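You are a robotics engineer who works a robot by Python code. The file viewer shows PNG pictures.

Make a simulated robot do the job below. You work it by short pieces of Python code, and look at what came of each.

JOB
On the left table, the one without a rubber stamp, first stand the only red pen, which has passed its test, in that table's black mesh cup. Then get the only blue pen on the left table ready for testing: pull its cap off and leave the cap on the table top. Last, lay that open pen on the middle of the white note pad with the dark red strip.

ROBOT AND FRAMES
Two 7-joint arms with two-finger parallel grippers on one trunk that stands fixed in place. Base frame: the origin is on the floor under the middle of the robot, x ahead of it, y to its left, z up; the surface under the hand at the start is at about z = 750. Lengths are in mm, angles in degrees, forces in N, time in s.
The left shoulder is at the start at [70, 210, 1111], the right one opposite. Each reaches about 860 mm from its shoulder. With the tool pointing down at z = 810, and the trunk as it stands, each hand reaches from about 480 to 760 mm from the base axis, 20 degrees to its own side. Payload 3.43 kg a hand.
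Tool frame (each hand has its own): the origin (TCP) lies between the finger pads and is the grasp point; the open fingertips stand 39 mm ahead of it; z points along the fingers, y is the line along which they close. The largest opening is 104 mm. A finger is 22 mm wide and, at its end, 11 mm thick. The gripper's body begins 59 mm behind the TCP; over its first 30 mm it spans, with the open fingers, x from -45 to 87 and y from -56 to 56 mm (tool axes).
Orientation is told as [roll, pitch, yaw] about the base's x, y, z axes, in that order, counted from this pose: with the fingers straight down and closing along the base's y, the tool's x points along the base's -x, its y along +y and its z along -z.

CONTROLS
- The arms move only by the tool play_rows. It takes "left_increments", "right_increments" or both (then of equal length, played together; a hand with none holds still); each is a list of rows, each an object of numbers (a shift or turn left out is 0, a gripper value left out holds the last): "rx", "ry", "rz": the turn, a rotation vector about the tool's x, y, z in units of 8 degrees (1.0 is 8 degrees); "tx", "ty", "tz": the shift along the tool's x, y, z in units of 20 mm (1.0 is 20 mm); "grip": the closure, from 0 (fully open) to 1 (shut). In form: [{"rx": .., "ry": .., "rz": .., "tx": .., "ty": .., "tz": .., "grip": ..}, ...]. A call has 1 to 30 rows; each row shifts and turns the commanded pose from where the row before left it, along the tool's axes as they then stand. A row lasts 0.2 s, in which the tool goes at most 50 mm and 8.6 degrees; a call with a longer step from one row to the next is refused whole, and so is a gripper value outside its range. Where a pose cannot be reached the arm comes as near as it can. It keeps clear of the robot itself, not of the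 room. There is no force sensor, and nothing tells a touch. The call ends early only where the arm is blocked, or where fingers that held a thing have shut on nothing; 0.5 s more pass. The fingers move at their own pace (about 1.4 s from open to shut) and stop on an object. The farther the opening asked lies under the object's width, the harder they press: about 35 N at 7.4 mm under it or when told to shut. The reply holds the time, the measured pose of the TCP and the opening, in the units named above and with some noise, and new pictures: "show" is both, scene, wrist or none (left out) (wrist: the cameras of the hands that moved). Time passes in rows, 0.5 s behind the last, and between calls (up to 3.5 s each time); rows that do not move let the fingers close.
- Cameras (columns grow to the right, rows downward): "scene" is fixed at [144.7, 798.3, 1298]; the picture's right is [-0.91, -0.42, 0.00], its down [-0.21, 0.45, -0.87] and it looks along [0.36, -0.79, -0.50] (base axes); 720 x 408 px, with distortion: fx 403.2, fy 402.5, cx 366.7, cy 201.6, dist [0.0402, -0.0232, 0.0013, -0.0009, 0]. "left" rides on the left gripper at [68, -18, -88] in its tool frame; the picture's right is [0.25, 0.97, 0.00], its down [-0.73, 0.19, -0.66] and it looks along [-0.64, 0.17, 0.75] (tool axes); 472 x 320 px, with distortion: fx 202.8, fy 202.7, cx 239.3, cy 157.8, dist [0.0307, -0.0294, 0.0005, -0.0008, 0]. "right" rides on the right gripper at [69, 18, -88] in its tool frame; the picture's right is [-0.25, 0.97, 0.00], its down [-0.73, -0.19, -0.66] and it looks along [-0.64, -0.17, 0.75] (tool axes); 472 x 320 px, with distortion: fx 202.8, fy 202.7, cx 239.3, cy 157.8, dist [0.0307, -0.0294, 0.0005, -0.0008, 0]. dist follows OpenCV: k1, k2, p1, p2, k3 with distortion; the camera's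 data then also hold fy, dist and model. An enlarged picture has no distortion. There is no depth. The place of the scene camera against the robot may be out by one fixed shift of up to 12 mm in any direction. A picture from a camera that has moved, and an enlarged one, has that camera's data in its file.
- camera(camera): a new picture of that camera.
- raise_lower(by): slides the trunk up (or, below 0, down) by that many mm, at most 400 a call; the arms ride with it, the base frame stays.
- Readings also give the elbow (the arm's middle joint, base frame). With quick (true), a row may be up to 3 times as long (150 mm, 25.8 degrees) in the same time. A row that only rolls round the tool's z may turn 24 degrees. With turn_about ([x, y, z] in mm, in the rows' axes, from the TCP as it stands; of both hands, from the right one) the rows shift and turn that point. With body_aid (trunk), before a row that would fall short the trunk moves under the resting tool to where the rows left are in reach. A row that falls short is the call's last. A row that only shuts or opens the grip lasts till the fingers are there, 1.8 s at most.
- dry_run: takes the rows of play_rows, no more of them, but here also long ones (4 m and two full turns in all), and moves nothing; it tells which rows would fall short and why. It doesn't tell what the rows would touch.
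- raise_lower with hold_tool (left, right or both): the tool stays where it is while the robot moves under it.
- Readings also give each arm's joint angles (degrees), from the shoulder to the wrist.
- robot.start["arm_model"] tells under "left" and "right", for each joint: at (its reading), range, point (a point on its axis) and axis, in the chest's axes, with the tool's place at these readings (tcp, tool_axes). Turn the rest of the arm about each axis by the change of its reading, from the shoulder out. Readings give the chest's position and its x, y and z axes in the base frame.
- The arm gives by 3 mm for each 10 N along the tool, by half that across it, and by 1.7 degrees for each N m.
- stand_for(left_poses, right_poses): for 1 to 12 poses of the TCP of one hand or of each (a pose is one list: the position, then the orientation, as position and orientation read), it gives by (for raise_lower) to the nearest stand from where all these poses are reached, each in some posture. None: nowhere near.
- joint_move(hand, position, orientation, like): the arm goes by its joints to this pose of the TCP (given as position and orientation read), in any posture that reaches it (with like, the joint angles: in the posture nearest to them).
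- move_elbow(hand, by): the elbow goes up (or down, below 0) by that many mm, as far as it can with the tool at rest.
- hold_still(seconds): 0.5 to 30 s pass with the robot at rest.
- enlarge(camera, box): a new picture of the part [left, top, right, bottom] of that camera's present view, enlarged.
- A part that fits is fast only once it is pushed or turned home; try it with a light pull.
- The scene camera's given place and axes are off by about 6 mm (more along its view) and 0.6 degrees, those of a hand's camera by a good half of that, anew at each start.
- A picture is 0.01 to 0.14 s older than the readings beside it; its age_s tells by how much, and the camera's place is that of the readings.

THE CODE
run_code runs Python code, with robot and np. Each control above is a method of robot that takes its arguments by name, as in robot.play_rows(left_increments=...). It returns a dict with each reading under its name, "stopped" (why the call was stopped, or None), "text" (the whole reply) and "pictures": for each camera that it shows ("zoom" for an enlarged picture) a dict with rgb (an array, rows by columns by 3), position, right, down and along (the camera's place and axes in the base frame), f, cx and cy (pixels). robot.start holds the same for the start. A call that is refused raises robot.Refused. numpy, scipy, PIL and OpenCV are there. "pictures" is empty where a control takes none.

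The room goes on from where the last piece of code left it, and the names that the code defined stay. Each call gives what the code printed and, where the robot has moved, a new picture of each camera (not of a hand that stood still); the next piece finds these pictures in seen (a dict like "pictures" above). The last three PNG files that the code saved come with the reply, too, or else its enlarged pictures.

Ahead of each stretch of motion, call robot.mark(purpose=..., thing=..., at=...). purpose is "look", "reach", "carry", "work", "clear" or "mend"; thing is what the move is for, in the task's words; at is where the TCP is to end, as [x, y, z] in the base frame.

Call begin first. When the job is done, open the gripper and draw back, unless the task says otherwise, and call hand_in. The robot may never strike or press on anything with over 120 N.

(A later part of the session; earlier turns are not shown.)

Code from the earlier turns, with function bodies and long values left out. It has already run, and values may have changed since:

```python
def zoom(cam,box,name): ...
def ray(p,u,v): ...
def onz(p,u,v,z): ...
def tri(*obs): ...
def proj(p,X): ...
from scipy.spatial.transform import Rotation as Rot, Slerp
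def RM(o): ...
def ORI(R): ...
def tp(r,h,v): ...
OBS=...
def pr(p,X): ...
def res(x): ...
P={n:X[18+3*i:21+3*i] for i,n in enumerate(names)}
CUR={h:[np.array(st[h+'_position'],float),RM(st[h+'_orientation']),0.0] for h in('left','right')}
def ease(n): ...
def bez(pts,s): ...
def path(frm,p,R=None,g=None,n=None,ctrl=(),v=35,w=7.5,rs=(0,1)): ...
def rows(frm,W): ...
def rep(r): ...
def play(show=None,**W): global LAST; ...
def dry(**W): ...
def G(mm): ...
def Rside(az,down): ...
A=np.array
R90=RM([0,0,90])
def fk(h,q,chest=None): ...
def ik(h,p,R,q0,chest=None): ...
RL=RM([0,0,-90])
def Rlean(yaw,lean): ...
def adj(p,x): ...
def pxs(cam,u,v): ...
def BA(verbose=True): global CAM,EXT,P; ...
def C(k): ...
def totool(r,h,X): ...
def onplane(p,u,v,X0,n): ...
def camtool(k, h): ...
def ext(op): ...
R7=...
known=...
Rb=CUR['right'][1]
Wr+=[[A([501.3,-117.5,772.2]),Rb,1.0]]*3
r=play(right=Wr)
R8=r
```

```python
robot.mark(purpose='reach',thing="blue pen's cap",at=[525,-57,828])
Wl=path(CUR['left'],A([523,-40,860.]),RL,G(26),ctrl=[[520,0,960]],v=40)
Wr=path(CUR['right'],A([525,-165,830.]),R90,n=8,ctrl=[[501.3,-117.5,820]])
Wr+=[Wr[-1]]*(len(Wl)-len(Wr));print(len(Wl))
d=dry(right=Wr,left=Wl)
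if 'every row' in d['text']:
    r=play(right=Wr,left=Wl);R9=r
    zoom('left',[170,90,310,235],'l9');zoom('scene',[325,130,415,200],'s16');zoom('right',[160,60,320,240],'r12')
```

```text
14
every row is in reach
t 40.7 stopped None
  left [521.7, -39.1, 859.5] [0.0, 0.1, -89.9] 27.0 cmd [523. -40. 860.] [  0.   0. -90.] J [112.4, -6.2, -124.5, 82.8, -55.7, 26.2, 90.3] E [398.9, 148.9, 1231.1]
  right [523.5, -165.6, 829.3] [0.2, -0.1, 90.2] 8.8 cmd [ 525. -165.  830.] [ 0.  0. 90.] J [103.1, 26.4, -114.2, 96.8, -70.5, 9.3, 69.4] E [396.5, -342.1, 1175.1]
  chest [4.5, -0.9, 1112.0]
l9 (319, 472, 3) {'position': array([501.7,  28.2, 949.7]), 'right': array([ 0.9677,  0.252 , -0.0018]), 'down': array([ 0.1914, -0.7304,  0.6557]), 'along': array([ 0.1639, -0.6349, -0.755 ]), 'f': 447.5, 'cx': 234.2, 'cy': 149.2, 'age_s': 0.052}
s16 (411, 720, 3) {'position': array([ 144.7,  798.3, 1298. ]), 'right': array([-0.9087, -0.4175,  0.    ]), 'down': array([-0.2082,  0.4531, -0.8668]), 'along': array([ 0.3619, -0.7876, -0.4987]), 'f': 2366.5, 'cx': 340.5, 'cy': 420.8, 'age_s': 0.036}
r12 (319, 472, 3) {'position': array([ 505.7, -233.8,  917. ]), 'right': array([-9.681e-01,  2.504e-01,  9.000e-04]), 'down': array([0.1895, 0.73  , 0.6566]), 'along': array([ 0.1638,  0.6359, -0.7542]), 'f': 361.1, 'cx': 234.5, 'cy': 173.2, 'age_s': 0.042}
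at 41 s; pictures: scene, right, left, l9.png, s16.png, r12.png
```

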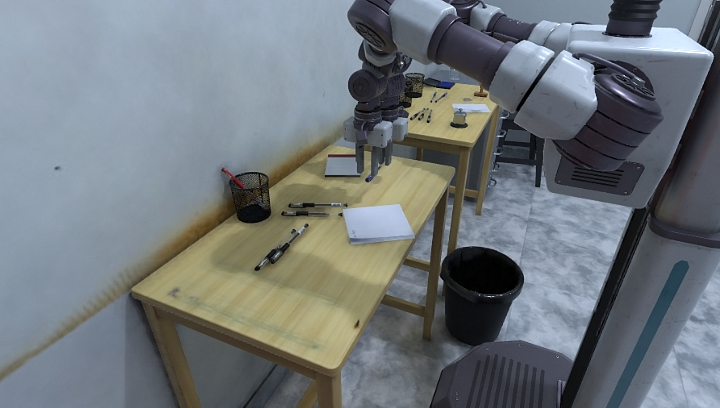

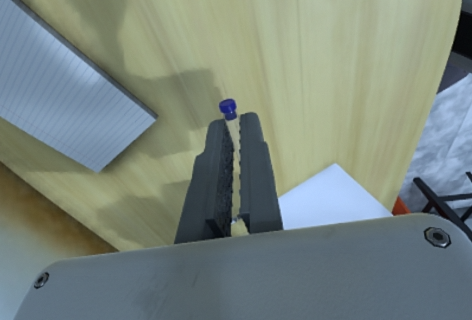

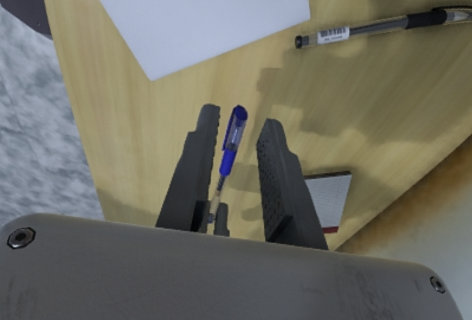

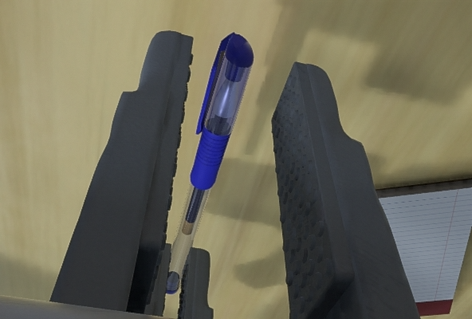

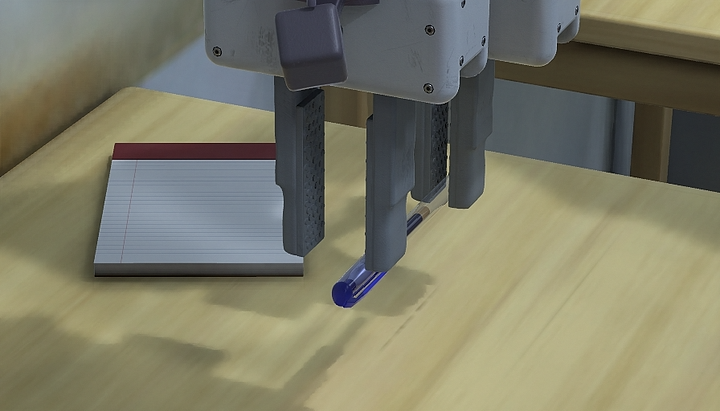

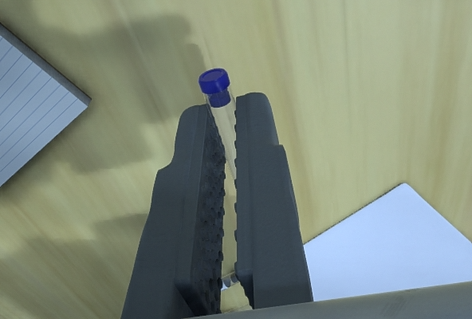

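```python
known+=[(('s16',303,256),R9,'left',[11,13.5,ext(27)],None),(('s16',324,238),R9,'left',[-11,13.5,ext(27)],None),(('s16',365,269),R9,'left',[11,-13.5,ext(27)],None),
(('l9',193,36),R9,'left',[11,-13.5,ext(27)],None),(('l9',296,62),R9,'left',[11,13.5,ext(27)],None),(('l9',272,122),R9,'left',[-11,13.5,ext(27)],None),
(('l9',191,247),R9,'right',[-11,-4.4,ext(8.8)],None),(('s16',430,203),R9,'right',[-11,-4.4,ext(8.8)],None)]
OBS['hc']=[('l9',238,47),('s16',343,293)]
OBS['p2']+=[('l9',375,197)][:0]
BA()
for n,uv in[('cap end',(239,36)),('dome',(238,47)),('mouth',(216,129)),('grip end',(202,184)),('clip end',(199,132)),('clip mid',(213,75))]:
    print(n,[onz(C('l9'),*uv,z).round(1) for z in(811,814,817)])
print('pred cap end',tp(R9,'right',totool(R8,'right',[497,10.8,757.3])))
for (k,u_,v_),r_,h,vv,e in known[-8:]:print(k,(u_,v_),proj(C(k),tp(r_,h,vv)))
zoom('left',[205,95,275,180],'l10');
```

```text
32.99340957117218 144
[[-1.19  6.    1.83 -0.55  0.41 -0.26]
 [ 1.96 -0.32 -0.45  0.34  0.04 -0.17]
 [ 1.93 -1.9   1.86  0.13 -0.27 -0.19]] ext [-12.6 -12.3 -17.7  -0.   -0.   -0. ]
sd ext [ 1.4  1.   1.1 30.  30.  30. ]
rt [ 500.  -230.2  755.1] [0.6 0.8 1.1]
rc [ 501.3 -380.7  757.7] [0.5 0.5 1.5]
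bt [ 498.8 -139.7  756.6] [0.5 0.5 1.1]
bc [498.4  11.1 757.5] [0.8 0.9 1.5]
bg [500.1 -55.  757.3] [0.8 0.9 1.4]
pc [563.2  20.5 750.5] [0.8 0.9 1.2]
pc2 [438.7 -63.  751.1] [0.6 0.9 1. ]
p1 [ 694.6 -119.5  756.5] [1.8 1.4 2. ]
p2 [ 599.3 -163.3  756.8] [1.1 1.1 1.7]
p3 [ 661.1 -296.9  758.1] [1.1 0.9 1.4]
p4 [ 757.  -252.1  757.5] [1.6 1.2 1.6]
ct [755.2 134.4 840.6] [2.5 1.8 2.7]
cb [754.7 132.6 749.8] [2.3 1.8 2.6]
rg1 [ 499.9 -316.3  757.8] [0.6 0.7 1.3]
rg0 [ 499.7 -344.5  761.5] [0.5 0.6 1.5]
p3b [ 661.  -296.8  750.5] [2.2 1.3 2.8]
rg1top [ 500.6 -314.3  761. ] [0.5 1.1 1.7]
hc [521.2 -38.3 816.2] [0.7 1.6 2.6]
cap end [array([521.2, -37. , 811. ]), array([520.8, -35.6, 814. ]), array([520.4, -34.1, 817. ])]
dome [array([521.9, -41. , 811. ]), array([521.5, -39.5, 814. ]), array([521.1, -37.9, 817. ])]
mouth [array([522.7, -77. , 811. ]), array([522.3, -74.7, 814. ]), array([521.8, -72.4, 817. ])]
grip end [array([ 523.6, -108. ,  811. ]), array([ 523.2, -105. ,  814. ]), array([ 522.8, -102. ,  817. ])]
clip end [array([516.6, -80.2, 811. ]), array([516.3, -77.8, 814. ]), array([516. , -75.4, 817. ])]
clip mid [array([516.2, -53.8, 811. ]), array([515.9, -51.9, 814. ]), array([515.6, -50.1, 817. ])]
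pred cap end [522.29540201 -36.90375525 814.87621651]
s16 (303, 256) [304.1 255.9]
s16 (324, 238) [325.4 235.7]
s16 (365, 269) [361.4 267.9]
l9 (193, 36) [201.1  37.8]
l9 (296, 62) [295.6  60.2]
l9 (272, 122) [271.8 120.8]
l9 (191, 247) [191.2 246.4]
s16 (430, 203) [431.  201.8]
l10 (319, 472, 3) {'position': array([501.7,  28.2, 949.7]), 'right': array([ 0.9677,  0.252 , -0.0018]), 'down': array([ 0.1914, -0.7304,  0.6557]), 'along': array([ 0.1639, -0.6349, -0.755 ]), 'f': 761.3, 'cx': 233.3, 'cy': 235.3, 'age_s': 0.052}
at 41 s; pictures: l10.png
```

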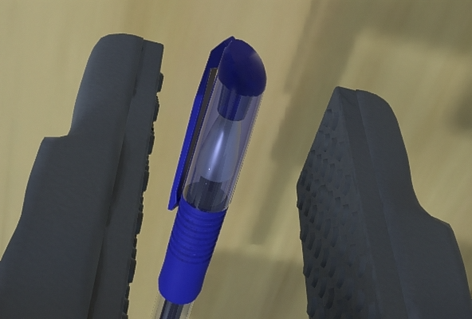

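```python
pg=A([521.7,-55.5,830.])
Wl=path(CUR['left'],pg,RL,n=4)+[[pg,RL,G(5)]]*3
r=play(left=Wl);R10=r
zoom('left',[170,70,310,235],'l11');zoom('scene',[335,145,415,200],'s17');
```

```text
t 43.1 stopped None
  left [520.6, -53.4, 829.6] [-0.1, 0.3, -89.8] 13.3 cmd [521.7 -55.5 830. ] [  0.   0. -90.] J [108.3, -9.0, -125.4, 79.3, -55.1, 24.2, 90.4] E [406.4, 128.3, 1205.7]
  right [523.5, -166.3, 829.8] [0.2, -0.1, 90.6] 8.8 cmd [ 525. -165.  830.] [ 0.  0. 90.] J [103.2, 26.5, -114.2, 96.9, -70.4, 9.4, 69.0] E [394.3, -343.6, 1173.5]
  chest [4.5, -1.0, 1112.0]
l11 (319, 472, 3) {'position': array([502. ,  14.3, 918.6]), 'right': array([9.667e-01, 2.557e-01, 5.000e-04]), 'down': array([ 0.1931, -0.7312,  0.6543]), 'along': array([ 0.1676, -0.6324, -0.7563]), 'f': 393.7, 'cx': 234.4, 'cy': 169.6, 'age_s': 0.031}
s17 (411, 720, 3) {'position': array([ 144.7,  798.3, 1298. ]), 'right': array([-0.9087, -0.4175,  0.    ]), 'down': array([-0.2082,  0.4531, -0.8668]), 'along': array([ 0.3619, -0.7876, -0.4987]), 'f': 3013.6, 'cx': 297.9, 'cy': 423.4, 'age_s': 0.048}
at 43 s; pictures: scene, left, l11.png, s17.png
```

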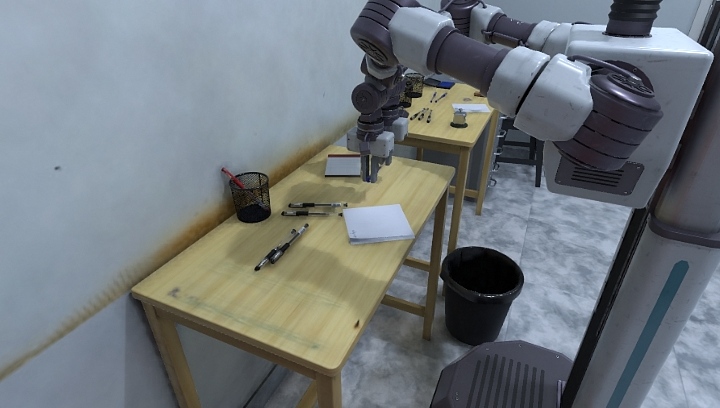

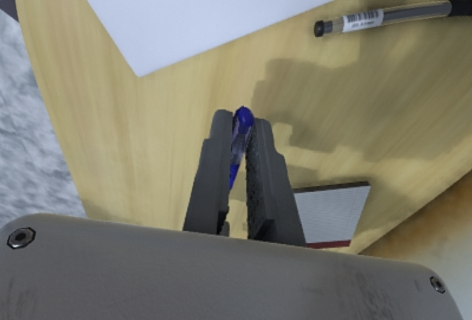

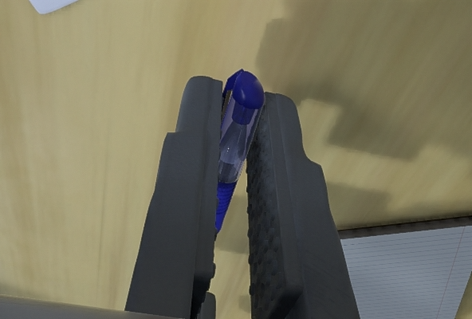

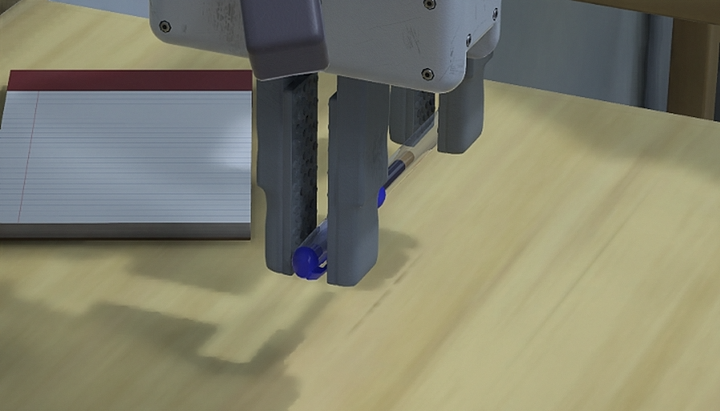

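```python
ax=A([-0.012,1,0.014])
robot.mark(purpose='work',thing="blue pen's cap",at=[float(v) for v in pg+ax*24])
r=play(left=path(CUR['left'],pg+ax*24,n=8),right=path(CUR['right'],CUR['right'][0]-ax*26,n=8));R11=r
zoom('left',[170,70,310,235],'l12');zoom('scene',[335,145,415,200],'s18');zoom('right',[160,60,320,240],'r13');
```

```text
t 45.0 stopped None
  left [519.9, -30.8, 830.7] [-0.1, 0.1, -90.0] 13.3 cmd [521.4 -31.5 830.3] [  0.   0. -90.] J [108.8, -5.2, -125.2, 83.5, -55.0, 22.4, 89.9] E [408.9, 153.2, 1210.1]
  right [525.4, -191.7, 828.4] [0.0, 0.0, 90.3] 8.8 cmd [ 525.3 -191.   829.6] [ 0.  0. 90.] J [103.4, 29.7, -114.9, 97.1, -70.6, 9.1, 66.3] E [386.5, -361.2, 1173.4]
  chest [4.5, -1.0, 1112.0]
l12 (319, 472, 3) {'position': array([500.9,  37.5, 920.4]), 'right': array([ 0.9673,  0.2536, -0.002 ]), 'down': array([ 0.1929, -0.7303,  0.6553]), 'along': array([ 0.1647, -0.6342, -0.7554]), 'f': 393.7, 'cx': 234.4, 'cy': 169.6, 'age_s': 0.028}
s18 (411, 720, 3) {'position': array([ 144.7,  798.3, 1298. ]), 'right': array([-0.9087, -0.4175,  0.    ]), 'down': array([-0.2082,  0.4531, -0.8668]), 'along': array([ 0.3619, -0.7876, -0.4987]), 'f': 3013.6, 'cx': 297.9, 'cy': 423.4, 'age_s': 0.045}
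r13 (319, 472, 3) {'position': array([ 507.4, -260. ,  917.1]), 'right': array([-0.9682,  0.2504, -0.0012]), 'down': array([0.188 , 0.7301, 0.657 ]), 'along': array([ 0.1654,  0.6358, -0.7539]), 'f': 361.1, 'cx': 234.5, 'cy': 173.2, 'age_s': 0.052}
at 45 s; pictures: scene, right, left, l12.png, s18.png, r13.png
```

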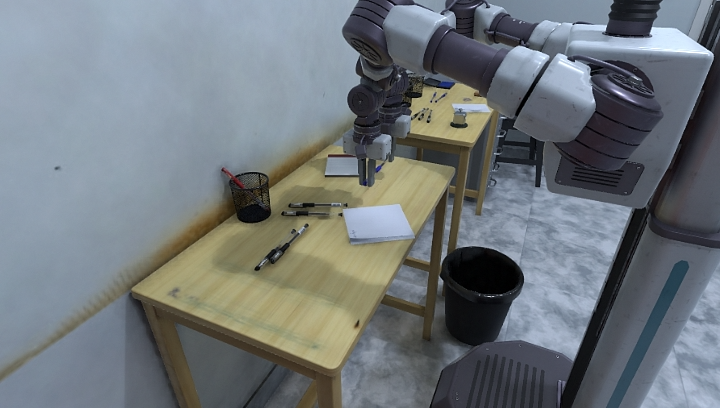

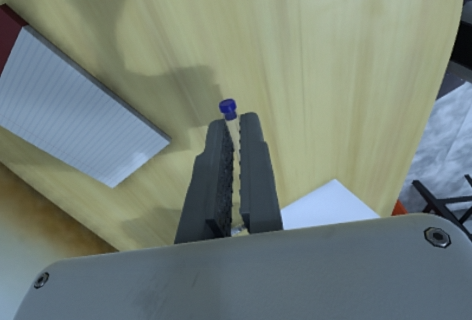

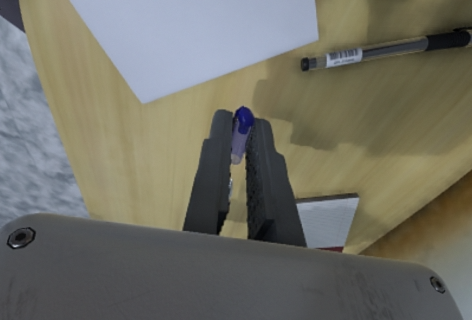

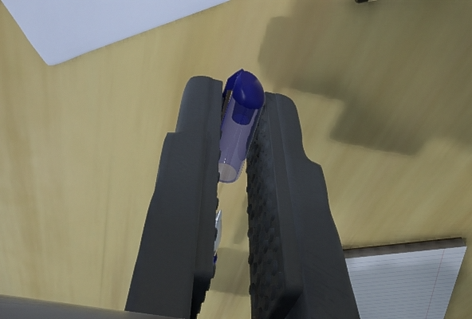

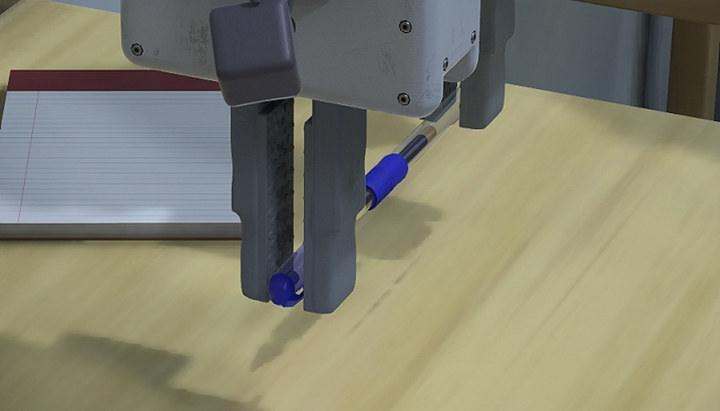

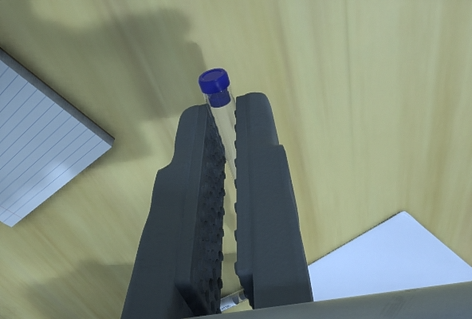

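```python
zoom('right',[0,10,190,200],'r14')
OBS['p2']+=[('r12',88,105),('r13',112,146),('l12',345,249)][:2]
OBS['p1']+=[('r13',11,226),('l12',467,246)]
OBS['p2b']=[('r12',91,99),('r13',115,140),('s17',251,238),('s15',176,89)]
OBS['p2']+=[('s17',251,223),('s15',176,74)]
OBS['pc2']+=[('r12',405,182),('r13',405,210),('l12',49,66)]
BA()
PC=(P['p1']+P['p2']+P['p3']+P['p4'])/4;print(PC)
for yaw,lean in[(92,0),(96,0),(100,0),(100,2),(105,2),(105,3),(110,3)]:
    Rp=Rlean(yaw,lean);pp=PC+[0,0,5.3]-Rp@A([-50,0,16.8])
    print(yaw,lean,pp.round(1));dry(right=[[pp+[-3,0,25],Rp,1.],[pp,Rp,1.]],left=[[A([535,-62,772.]),RL,.9]]*2)
```

```text
r14 (319, 472, 3) {'position': array([ 507.4, -260. ,  917.1]), 'right': array([-0.9682,  0.2504, -0.0012]), 'down': array([0.188 , 0.7301, 0.657 ]), 'along': array([ 0.1654,  0.6358, -0.7539]), 'f': 317.2, 'cx': 477.3, 'cy': 251.8, 'age_s': 0.052}
40.307804598855604 167
[[-1.29  6.2   2.2  -0.53  0.41 -0.22]
 [ 1.79 -0.34 -0.35  0.33  0.08 -0.17]
 [ 1.62 -1.96  1.7   0.11 -0.26 -0.18]] ext [-12.7 -12.4 -17.8  -0.   -0.    0. ]
sd ext [ 1.4  1.   1.  30.  30.  30. ]
rt [ 500.  -230.2  755.2] [0.6 0.8 1.1]
rc [ 501.3 -380.7  757.8] [0.5 0.5 1.5]
bt [ 498.9 -139.7  756.8] [0.5 0.5 1.1]
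bc [498.4  11.  757.6] [0.8 0.8 1.5]
bg [500.1 -55.  757.5] [0.8 0.9 1.4]
pc [563.2  20.5 750.8] [0.8 0.8 1.2]
pc2 [439.2 -62.9 751.3] [0.5 0.5 0.7]
p1 [ 695.4 -119.1  758.2] [1.  0.7 1. ]
p2 [ 599.  -162.8  757.6] [0.8 0.6 1. ]
p3 [ 661.  -296.9  758.2] [1.1 0.9 1.4]
p4 [ 756.8 -252.1  757.5] [1.6 1.1 1.6]
ct [755.2 134.3 840.9] [2.6 1.9 2.7]
cb [754.8 132.5 750.2] [2.3 1.8 2.6]
rg1 [ 499.9 -316.3  757.9] [0.5 0.6 1.2]
rg0 [ 499.8 -344.5  761.6] [0.5 0.6 1.4]
p3b [ 661.1 -296.6  750.4] [2.2 1.3 2.7]
rg1top [ 500.6 -314.4  761. ] [0.5 1.  1.7]
hc [520.9 -38.1 816.6] [0.7 1.5 2.5]
p2b [ 599.  -162.4  751.3] [0.9 0.8 1.3]
[ 678.04270692 -207.70725278  757.8978308 ]
92 0 [ 679.8 -257.7  780. ]
every row is in reach
96 0 [ 683.3 -257.4  780. ]
right hand would fall short: row 2 (row 2: joint 3 at its end (1 is at the shoulder); short by 9.0 mm and 0.0 degrees; another posture of the arm reaches the last pose; with body_aid the robot looks for a place from which the rows are in reach)
100 0 [ 686.7 -256.9  780. ]
right hand would fall short: row 1, 2 (row 1: joint 3 at its end (1 is at the shoulder); short by 4.0 mm and 0.0 degrees; another posture of the arm reaches the last pose; with body_aid the robot looks for a place from which the rows are in reach)
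100 2 [ 686.1 -257.   780. ]
every row is in reach
105 2 [ 690.4 -256.2  780. ]
every row is in reach
105 3 [ 690.1 -256.2  780. ]
every row is in reach
110 3 [ 694.3 -255.   780. ]
every row is in reach
at 45 s; pictures: scene, r14.png
```

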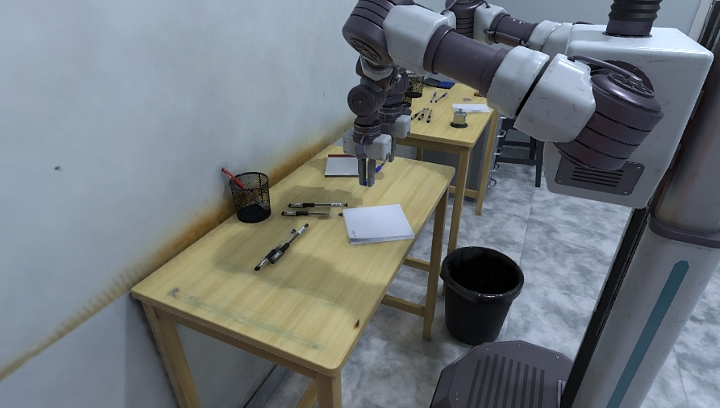

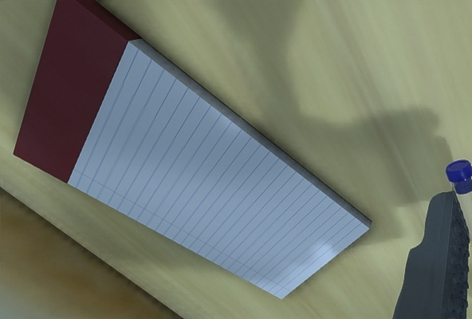

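```python
Rp=Rlean(100,2);pp=PC+[0,0,5.3]-Rp@A([-50,0,16.8])
pl=A([533,-60,772.3])
robot.mark(purpose='carry',thing="blue pen's cap",at=[float(v) for v in pl])
Wr=path(CUR['right'],pp+[-2,0,24],Rp,n=10,ctrl=[[600,-235,830]])
Wl=[CUR['left']]*2+path(CUR['left'],pl,n=8,ctrl=[[532,-58,805]])
d=dry(right=Wr,left=Wl)
if 'every row' in d['text']:
    r=play(right=Wr,left=Wl);R12=r
    zoom('left',[170,70,310,235],'l13');zoom('scene',[335,170,405,220],'s19');zoom('scene',[305,135,385,190],'s20');
```

```text
every row is in reach
t 48.2 stopped None
  left [531.9, -59.1, 772.6] [0.0, 0.1, -90.0] 13.3 cmd [533.  -60.  772.3] [  0.   0. -90.] J [98.8, -10.6, -124.5, 70.2, -58.1, 19.6, 83.8] E [414.2, 119.5, 1148.5]
  right [683.8, -257.0, 802.0] [-2.1, -0.1, 100.2] 8.8 cmd [ 684.1 -257.   804. ] [ -2.   0. 100.] J [93.1, 8.2, -136.6, 28.4, -63.9, 40.4, 19.4] E [422.3, -241.8, 1108.2]
  chest [4.5, -0.8, 1110.4]
l13 (319, 472, 3) {'position': array([512.4,  10.6, 860.2]), 'right': array([ 0.9676,  0.2525, -0.002 ]), 'down': array([ 0.1922, -0.7313,  0.6544]), 'along': array([ 0.1638, -0.6336, -0.7562]), 'f': 393.7, 'cx': 234.4, 'cy': 169.6, 'age_s': 0.036}
s19 (411, 720, 3) {'position': array([ 144.7,  798.3, 1298. ]), 'right': array([-0.9087, -0.4175,  0.    ]), 'down': array([-0.2082,  0.4531, -0.8668]), 'along': array([ 0.3619, -0.7876, -0.4987]), 'f': 3313.9, 'cx': 332.8, 'cy': 259.9, 'age_s': 0.053}
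s20 (411, 720, 3) {'position': array([ 144.7,  798.3, 1298. ]), 'right': array([-0.9087, -0.4175,  0.    ]), 'down': array([-0.2082,  0.4531, -0.8668]), 'along': array([ 0.3619, -0.7876, -0.4987]), 'f': 3009.1, 'cx': 521.7, 'cy': 497.8, 'age_s': 0.053}
at 48 s; pictures: scene, right, left, l13.png, s19.png, s20.png
```

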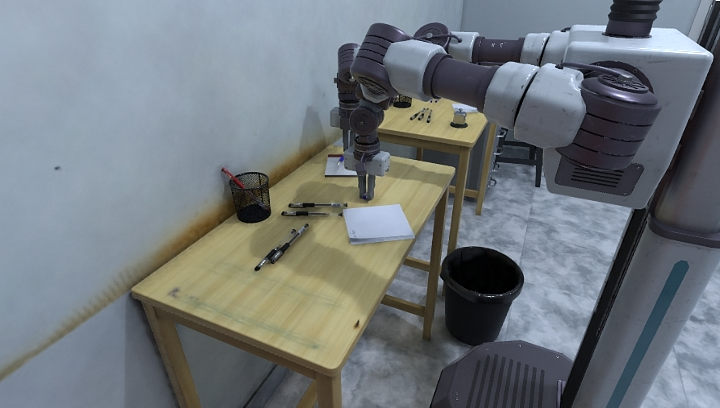

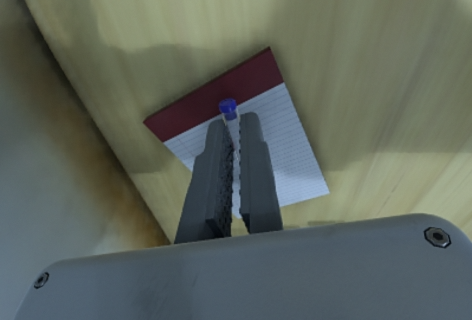

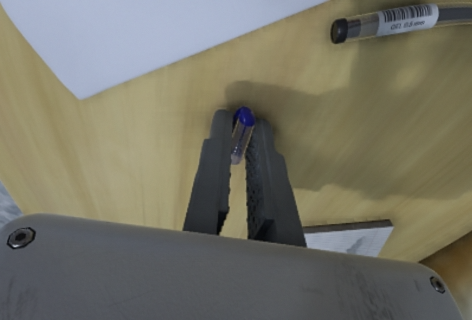

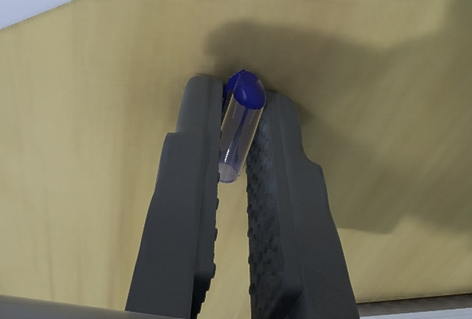

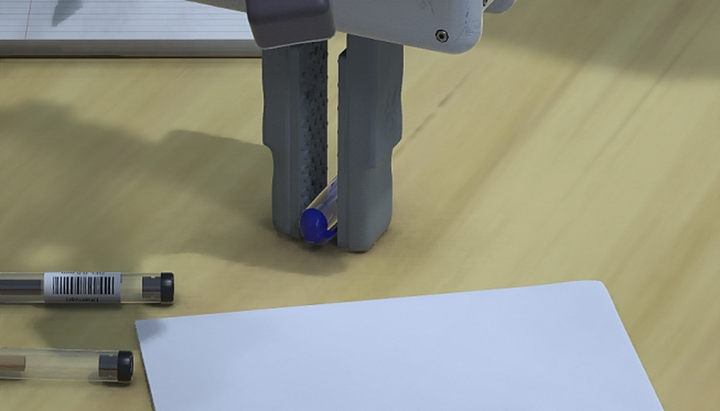

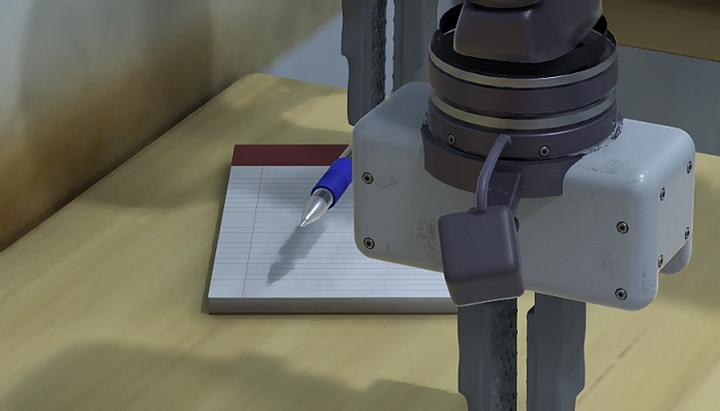

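```python
pb=A([480,130,960.])
robot.mark(purpose='clear',thing="blue pen's cap",at=[float(v) for v in pb])
a=[pl+[0,0,1],RL,G(19)];b=[pl+[0,0,2.5],RL,G(26)]
Wl=[a,b,b]
Wm=path(b,pb,RL,ctrl=[[533,-60,860],[525,-30,900]],n=12)
for i,w in enumerate(Wm): w[2]=G(26)*(1-np.clip((i-2)/8,0,1))
Wl+=Wm
r=play(left=Wl);R13=r
zoom('scene',[310,135,400,215],'s21');zoom('right',[130,35,340,220],'r15');zoom('left',[200,150,380,260],'l14');
```

```text
t 53.0 stopped None
  left [476.7, 130.6, 960.8] [-0.1, 0.1, -90.0] 104.1 cmd [480. 130. 960.] [  0.   0. -90.] J [124.3, 23.7, -116.3, 110.3, -68.6, 25.2, 84.1] E [354.2, 324.2, 1292.6]
  right [682.9, -255.2, 802.0] [-2.0, 0.0, 100.1] 8.8 cmd [ 684.1 -257.   804. ] [ -2.   0. 100.] J [93.1, 8.2, -136.4, 28.5, -64.0, 40.2, 19.5] E [424.2, -239.4, 1109.4]
  chest [5.0, 0.2, 1111.5]
s21 (411, 720, 3) {'position': array([ 144.7,  798.3, 1298. ]), 'right': array([-0.9087, -0.4175,  0.    ]), 'down': array([-0.2082,  0.4531, -0.8668]), 'along': array([ 0.3619, -0.7876, -0.4987]), 'f': 2069.5, 'cx': 419.8, 'cy': 342.4, 'age_s': 0.029}
r15 (319, 472, 3) {'position': array([ 673.3, -326.6,  889.7]), 'right': array([-0.9962,  0.0811, -0.0337]), 'down': array([0.0385, 0.7479, 0.6626]), 'along': array([ 0.0789,  0.6588, -0.7482]), 'f': 351.2, 'cx': 242.9, 'cy': 211.4, 'age_s': 0.035}
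l14 (319, 472, 3) {'position': array([ 457.5,  198.7, 1047.9]), 'right': array([ 0.9678,  0.2519, -0.0011]), 'down': array([ 0.191 , -0.7312,  0.6549]), 'along': array([ 0.1642, -0.6341, -0.7557]), 'f': 534.4, 'cx': 103.1, 'cy': 35.8, 'age_s': 0.045}
at 53 s; pictures: scene, left, s21.png, r15.png, l14.png
```

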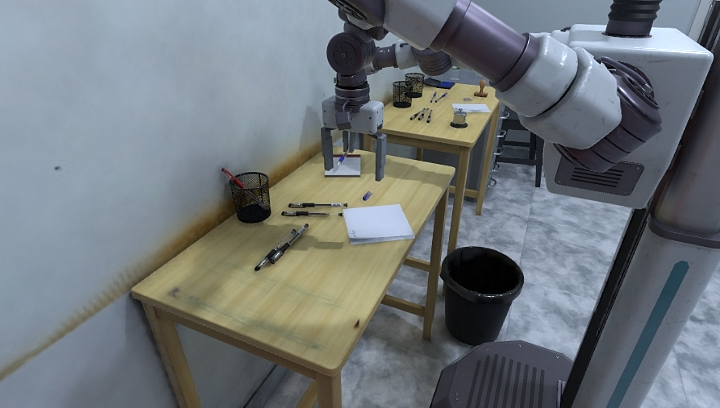

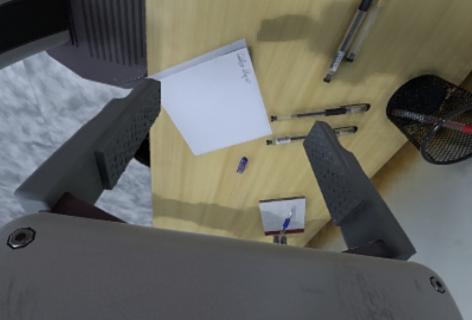

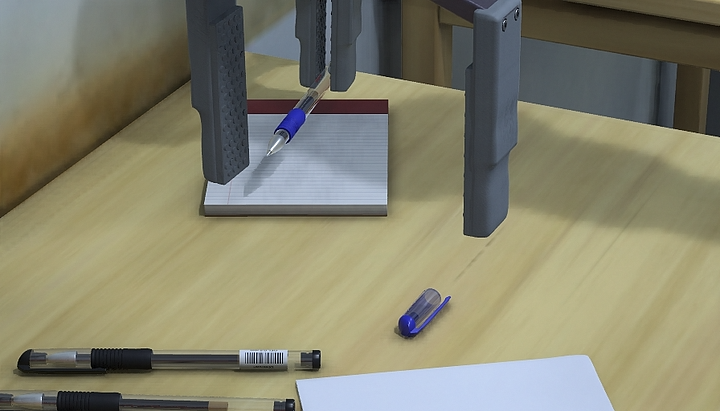

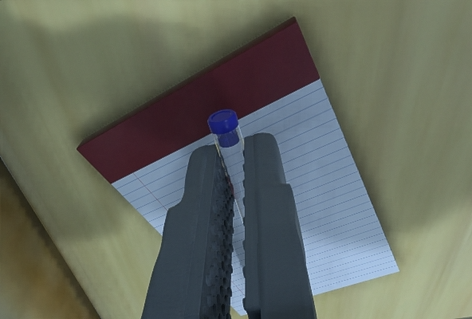

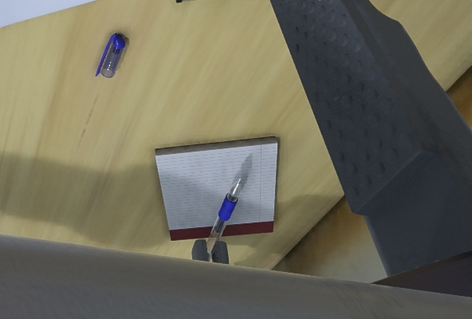

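```python
for uv in[(296,22),(399,271),(77,150)]:print(onz(C('r15'),*uv,757.8).round(1))
print(tri((C('r15'),296,22),(C('r6'),222,49)),tri((C('r15'),399,271),(C('r13'),112,146)),tri((C('r15'),77,150),(C('r6'),84,183),(C('r14'),13,153)))
tip=tri((C('s21'),267,156),(C('l14'),243,175));print('tip',tip,tp(R13,'right',[-121.5,0,15.5]))
print(onz(C('s21'),267,156,786.5),onz(C('l14'),243,175,786.5))
print('tail',onz(C('r15'),222,119,785),tp(R13,'right',[22,0,17]))
```

```text
[ 660.5 -296.   757.8]
[ 599.2 -162.7  757.8]
[ 755.4 -251.6  757.8]
(array([ 660.7, -296.6,  758.3]), [0.5, 0.5]) (array([ 599.5, -163.2,  758.4]), [0.2, 0.2]) (array([ 753.9, -253.4,  760.3]), [0.4, 0.8, 0.6])
tip (array([ 658. , -127.4,  791.8]), [0.7, 0.7]) [ 662.12550209 -135.48800037  786.50944218]
[ 662.66299538 -137.26342995  786.5       ] [ 662.86836626 -134.21640232  786.5       ]
tail [ 685.89131091 -275.67480669  785.        ] [ 687.34216529 -276.75502638  785.01035594]
at 53 s; pictures: none, as the robot has not moved
```

```python
pf=A([687,-257.5,781.8])
robot.mark(purpose='carry',thing='open blue pen',at=[float(v) for v in pf])
Wr=path(CUR['right'],pf,n=5)
d=dry(right=Wr)
if 'every row' in d['text']:
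    r=play(right=Wr);R14=r
    zoom('scene',[315,140,375,185],'s22');zoom('right',[160,60,320,240],'r16');zoom('left',[250,190,315,245],'l15');
```

```text
every row is in reach
t 55.1 stopped None
  left [476.6, 130.6, 960.9] [-0.1, 0.1, -90.0] 104.1 cmd [480. 130. 960.] [  0.   0. -90.] J [124.3, 23.7, -116.2, 110.3, -68.6, 25.2, 84.1] E [354.2, 324.2, 1292.6]
  right [686.0, -258.0, 780.4] [-2.0, 0.0, 100.1] 8.8 cmd [ 687.  -257.5  781.8] [ -2.   0. 100.] J [89.9, 6.5, -141.3, 24.5, -59.5, 44.4, 21.7] E [423.2, -231.0, 1087.9]
  chest [5.0, 0.3, 1111.5]
s22 (411, 720, 3) {'position': array([ 144.7,  798.3, 1298. ]), 'right': array([-0.9087, -0.4175,  0.    ]), 'down': array([-0.2082,  0.4531, -0.8668]), 'along': array([ 0.3619, -0.7876, -0.4987]), 'f': 3680.8, 'cx': 557.9, 'cy': 563.4, 'age_s': 0.029}
r16 (319, 472, 3) {'position': array([ 676.6, -328.5,  866.5]), 'right': array([-0.9962,  0.0805, -0.0338]), 'down': array([0.0381, 0.7479, 0.6627]), 'along': array([ 0.0787,  0.6589, -0.7481]), 'f': 361.1, 'cx': 234.5, 'cy': 173.2, 'age_s': 0.035}
l15 (319, 472, 3) {'position': array([ 457.4,  198.7, 1048. ]), 'right': array([ 9.678e-01,  2.519e-01, -9.000e-04]), 'down': array([ 0.1909, -0.731 ,  0.6551]), 'along': array([ 0.1643, -0.6342, -0.7555]), 'f': 1184.5, 'cx': -15.6, 'cy': -187.7, 'age_s': 0.045}
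at 55 s; pictures: scene, right, s22.png, r16.png, l15.png
```

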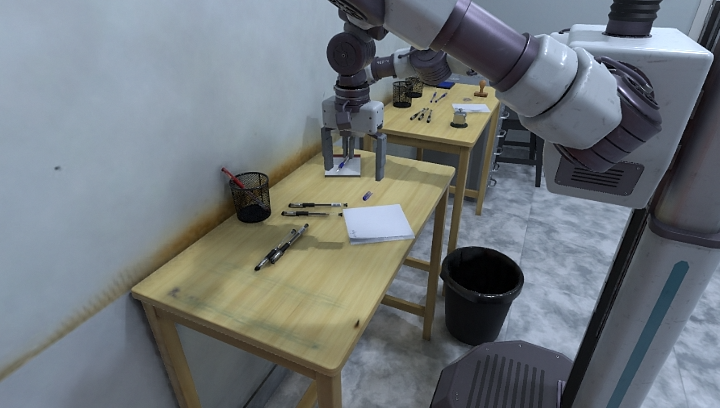

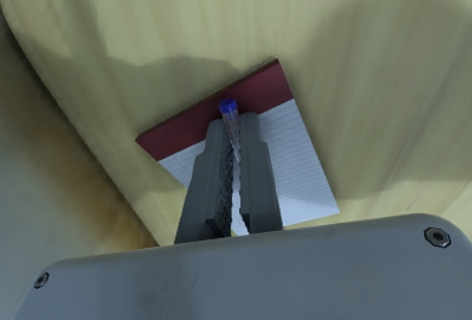

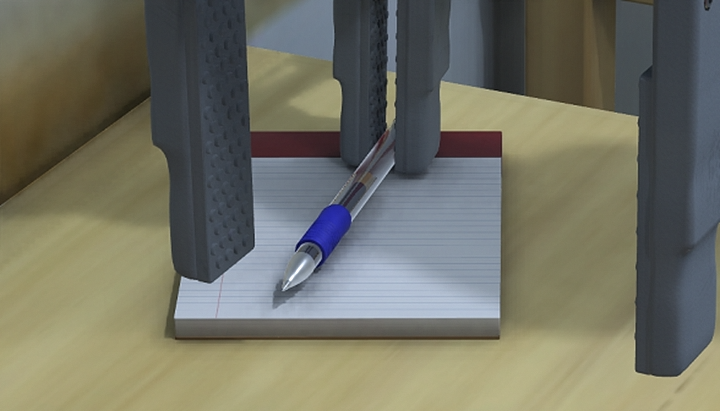

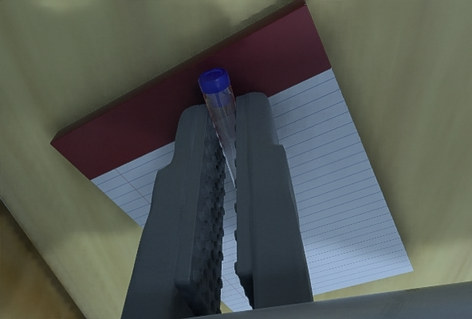

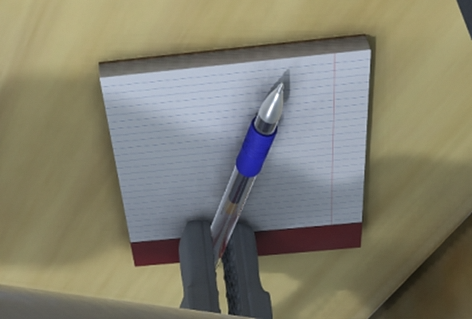

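```python
pr_end=A([540,-270,950.])
robot.mark(purpose='clear',thing='open blue pen',at=[float(v) for v in pr_end])
r=play(right=[[pf,Rp,G(16)]]*2)
zoom('scene',[315,140,375,185],'s23');zoom('right',[160,60,320,240],'r17');
```

```text
t 55.9 stopped None
  left [476.5, 130.7, 960.9] [-0.1, 0.1, -90.0] 104.1 cmd [480. 130. 960.] [  0.   0. -90.] J [124.3, 23.7, -116.3, 110.3, -68.6, 25.2, 84.1] E [353.1, 324.6, 1291.3]
  right [685.8, -258.4, 780.5] [-2.0, 0.0, 100.2] 15.8 cmd [ 687.  -257.5  781.8] [ -2.   0. 100.] J [90.0, 6.2, -142.0, 24.3, -59.3, 45.1, 22.0] E [428.0, -234.8, 1088.9]
  chest [4.7, 0.4, 1111.5]
s23 (411, 720, 3) {'position': array([ 144.7,  798.3, 1298. ]), 'right': array([-0.9087, -0.4175,  0.    ]), 'down': array([-0.2082,  0.4531, -0.8668]), 'along': array([ 0.3619, -0.7876, -0.4987]), 'f': 3680.8, 'cx': 557.9, 'cy': 563.4, 'age_s': 0.027}
r17 (319, 472, 3) {'position': array([ 677.1, -327.6,  868.8]), 'right': array([-0.9963,  0.0808, -0.0316]), 'down': array([0.0396, 0.7478, 0.6628]), 'along': array([ 0.0772,  0.659 , -0.7481]), 'f': 361.1, 'cx': 234.5, 'cy': 173.2, 'age_s': 0.034}
at 56 s; pictures: scene, right, s23.png, r17.png
```

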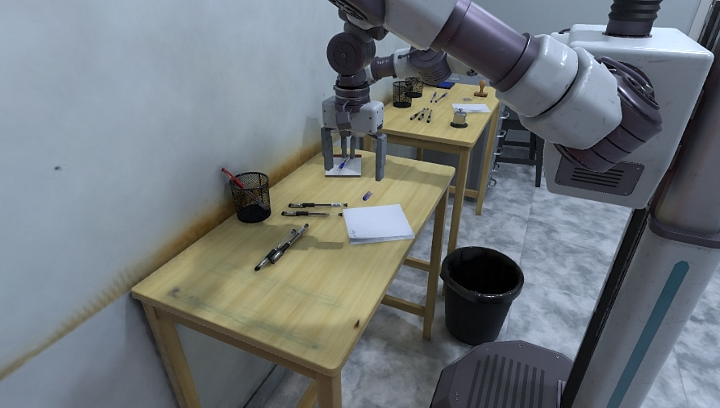

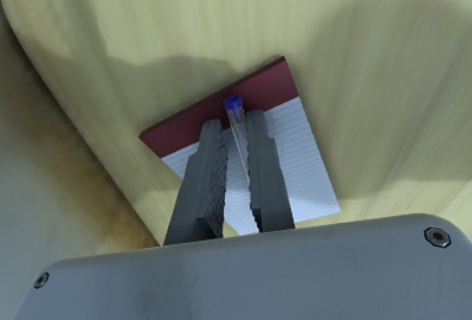

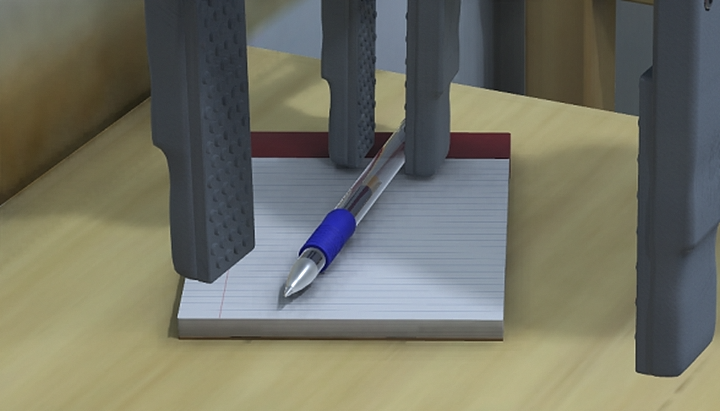

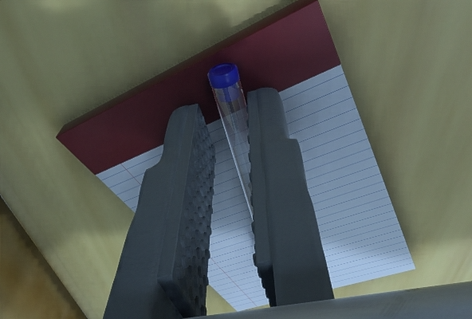

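```python
up=-Rp[:,2]
W0=[[pf+up*2.5,Rp,G(16)],[pf+up*7,Rp,G(20)],[pf+up*16,Rp,G(24)]]
Wm=path(W0[-1],pr_end,Rp,ctrl=[pf+up*110],n=10)
for i,w in enumerate(Wm): w[2]=G(24)*(1-np.clip((i)/8,0,1))
d=dry(right=W0+Wm)
if 'every row' in d['text']:
    r=play(right=W0+Wm);R15=r
    zoom('scene',[315,140,375,185],'s24');zoom('left',[250,190,315,245],'l16');zoom('scene',[200,130,470,290],'s25');
```

```text
every row is in reach
t 59.7 stopped None
  left [476.7, 130.1, 960.9] [-0.1, 0.1, -90.0] 104.1 cmd [480. 130. 960.] [  0.   0. -90.] J [124.5, 23.6, -116.2, 110.1, -68.7, 25.4, 83.9] E [353.1, 324.6, 1291.3]
  right [538.2, -270.1, 950.6] [-1.9, 0.0, 100.1] 104.1 cmd [ 540. -270.  950.] [ -2.   0. 100.] J [122.3, 36.5, -122.2, 94.9, -74.7, 22.9, 44.7] E [333.6, -400.4, 1256.3]
  chest [5.5, -1.5, 1110.7]
s24 (411, 720, 3) {'position': array([ 144.7,  798.3, 1298. ]), 'right': array([-0.9087, -0.4175,  0.    ]), 'down': array([-0.2082,  0.4531, -0.8668]), 'along': array([ 0.3619, -0.7876, -0.4987]), 'f': 3680.8, 'cx': 557.9, 'cy': 563.4, 'age_s': 0.048}
l16 (319, 472, 3) {'position': array([ 457.5,  198.2, 1048. ]), 'right': array([ 9.678e-01,  2.518e-01, -9.000e-04]), 'down': array([ 0.1909, -0.7315,  0.6546]), 'along': array([ 0.1642, -0.6338, -0.7559]), 'f': 1184.5, 'cx': -15.6, 'cy': -187.7, 'age_s': 0.03}
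s25 (411, 720, 3) {'position': array([ 144.7,  798.3, 1298. ]), 'right': array([-0.9087, -0.4175,  0.    ]), 'down': array([-0.2082,  0.4531, -0.8668]), 'along': array([ 0.3619, -0.7876, -0.4987]), 'f': 1037.3, 'cx': 440.1, 'cy': 184.2, 'age_s': 0.048}
at 60 s; pictures: scene, right, s24.png, l16.png, s25.png
```

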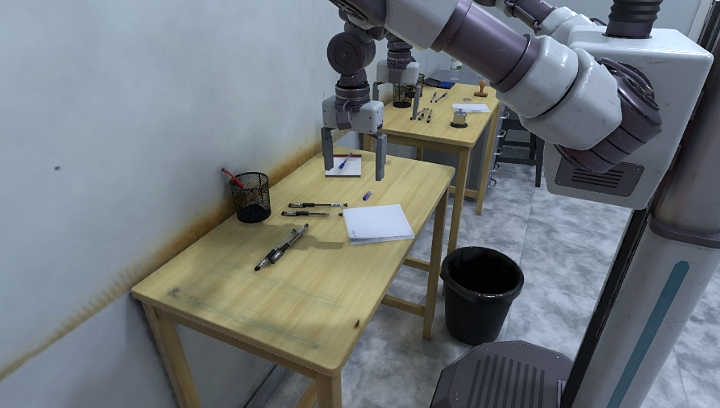

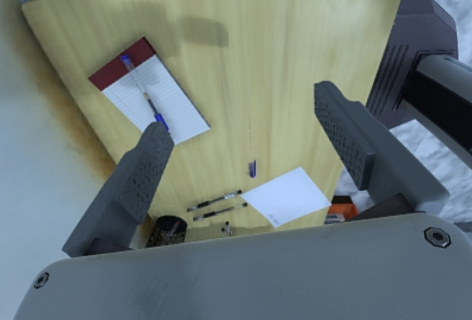

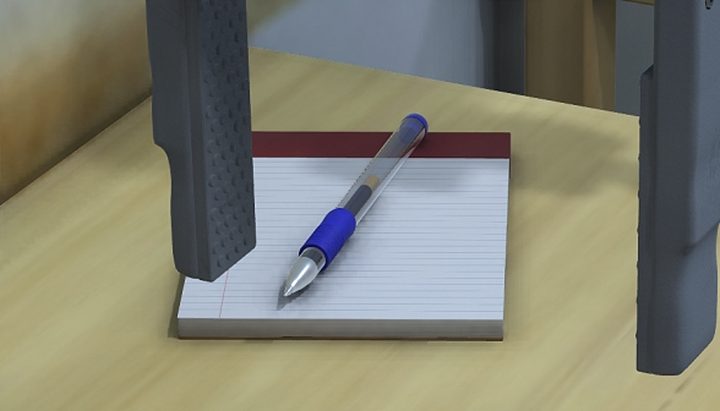

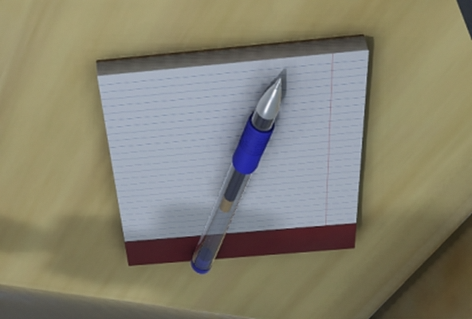

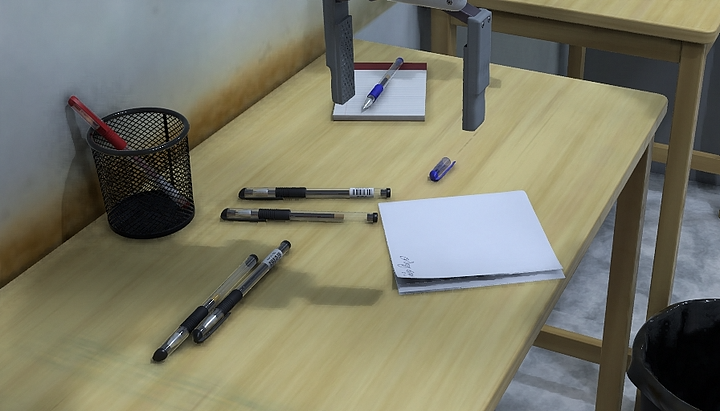

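```python
c=np.mean([onz(C('l16'),*uv,758) for uv in[(97,76),(368,50),(355,248),(128,265)]],0)
a,b=onz(C('l16'),282,76,763.5),onz(C('l16'),200,270,763.5)
print(c.round(1),a.round(1),b.round(1),((a+b)/2-c).round(1))
```

```text
[ 675.7 -210.6  758. ] [ 664.  -138.1  763.5] [ 687.9 -286.2  763.5] [ 0.2 -1.6  5.5]
at 60 s; pictures: none, as the robot has not moved
```

Request:
hand_in()

```text
Handed in.
```

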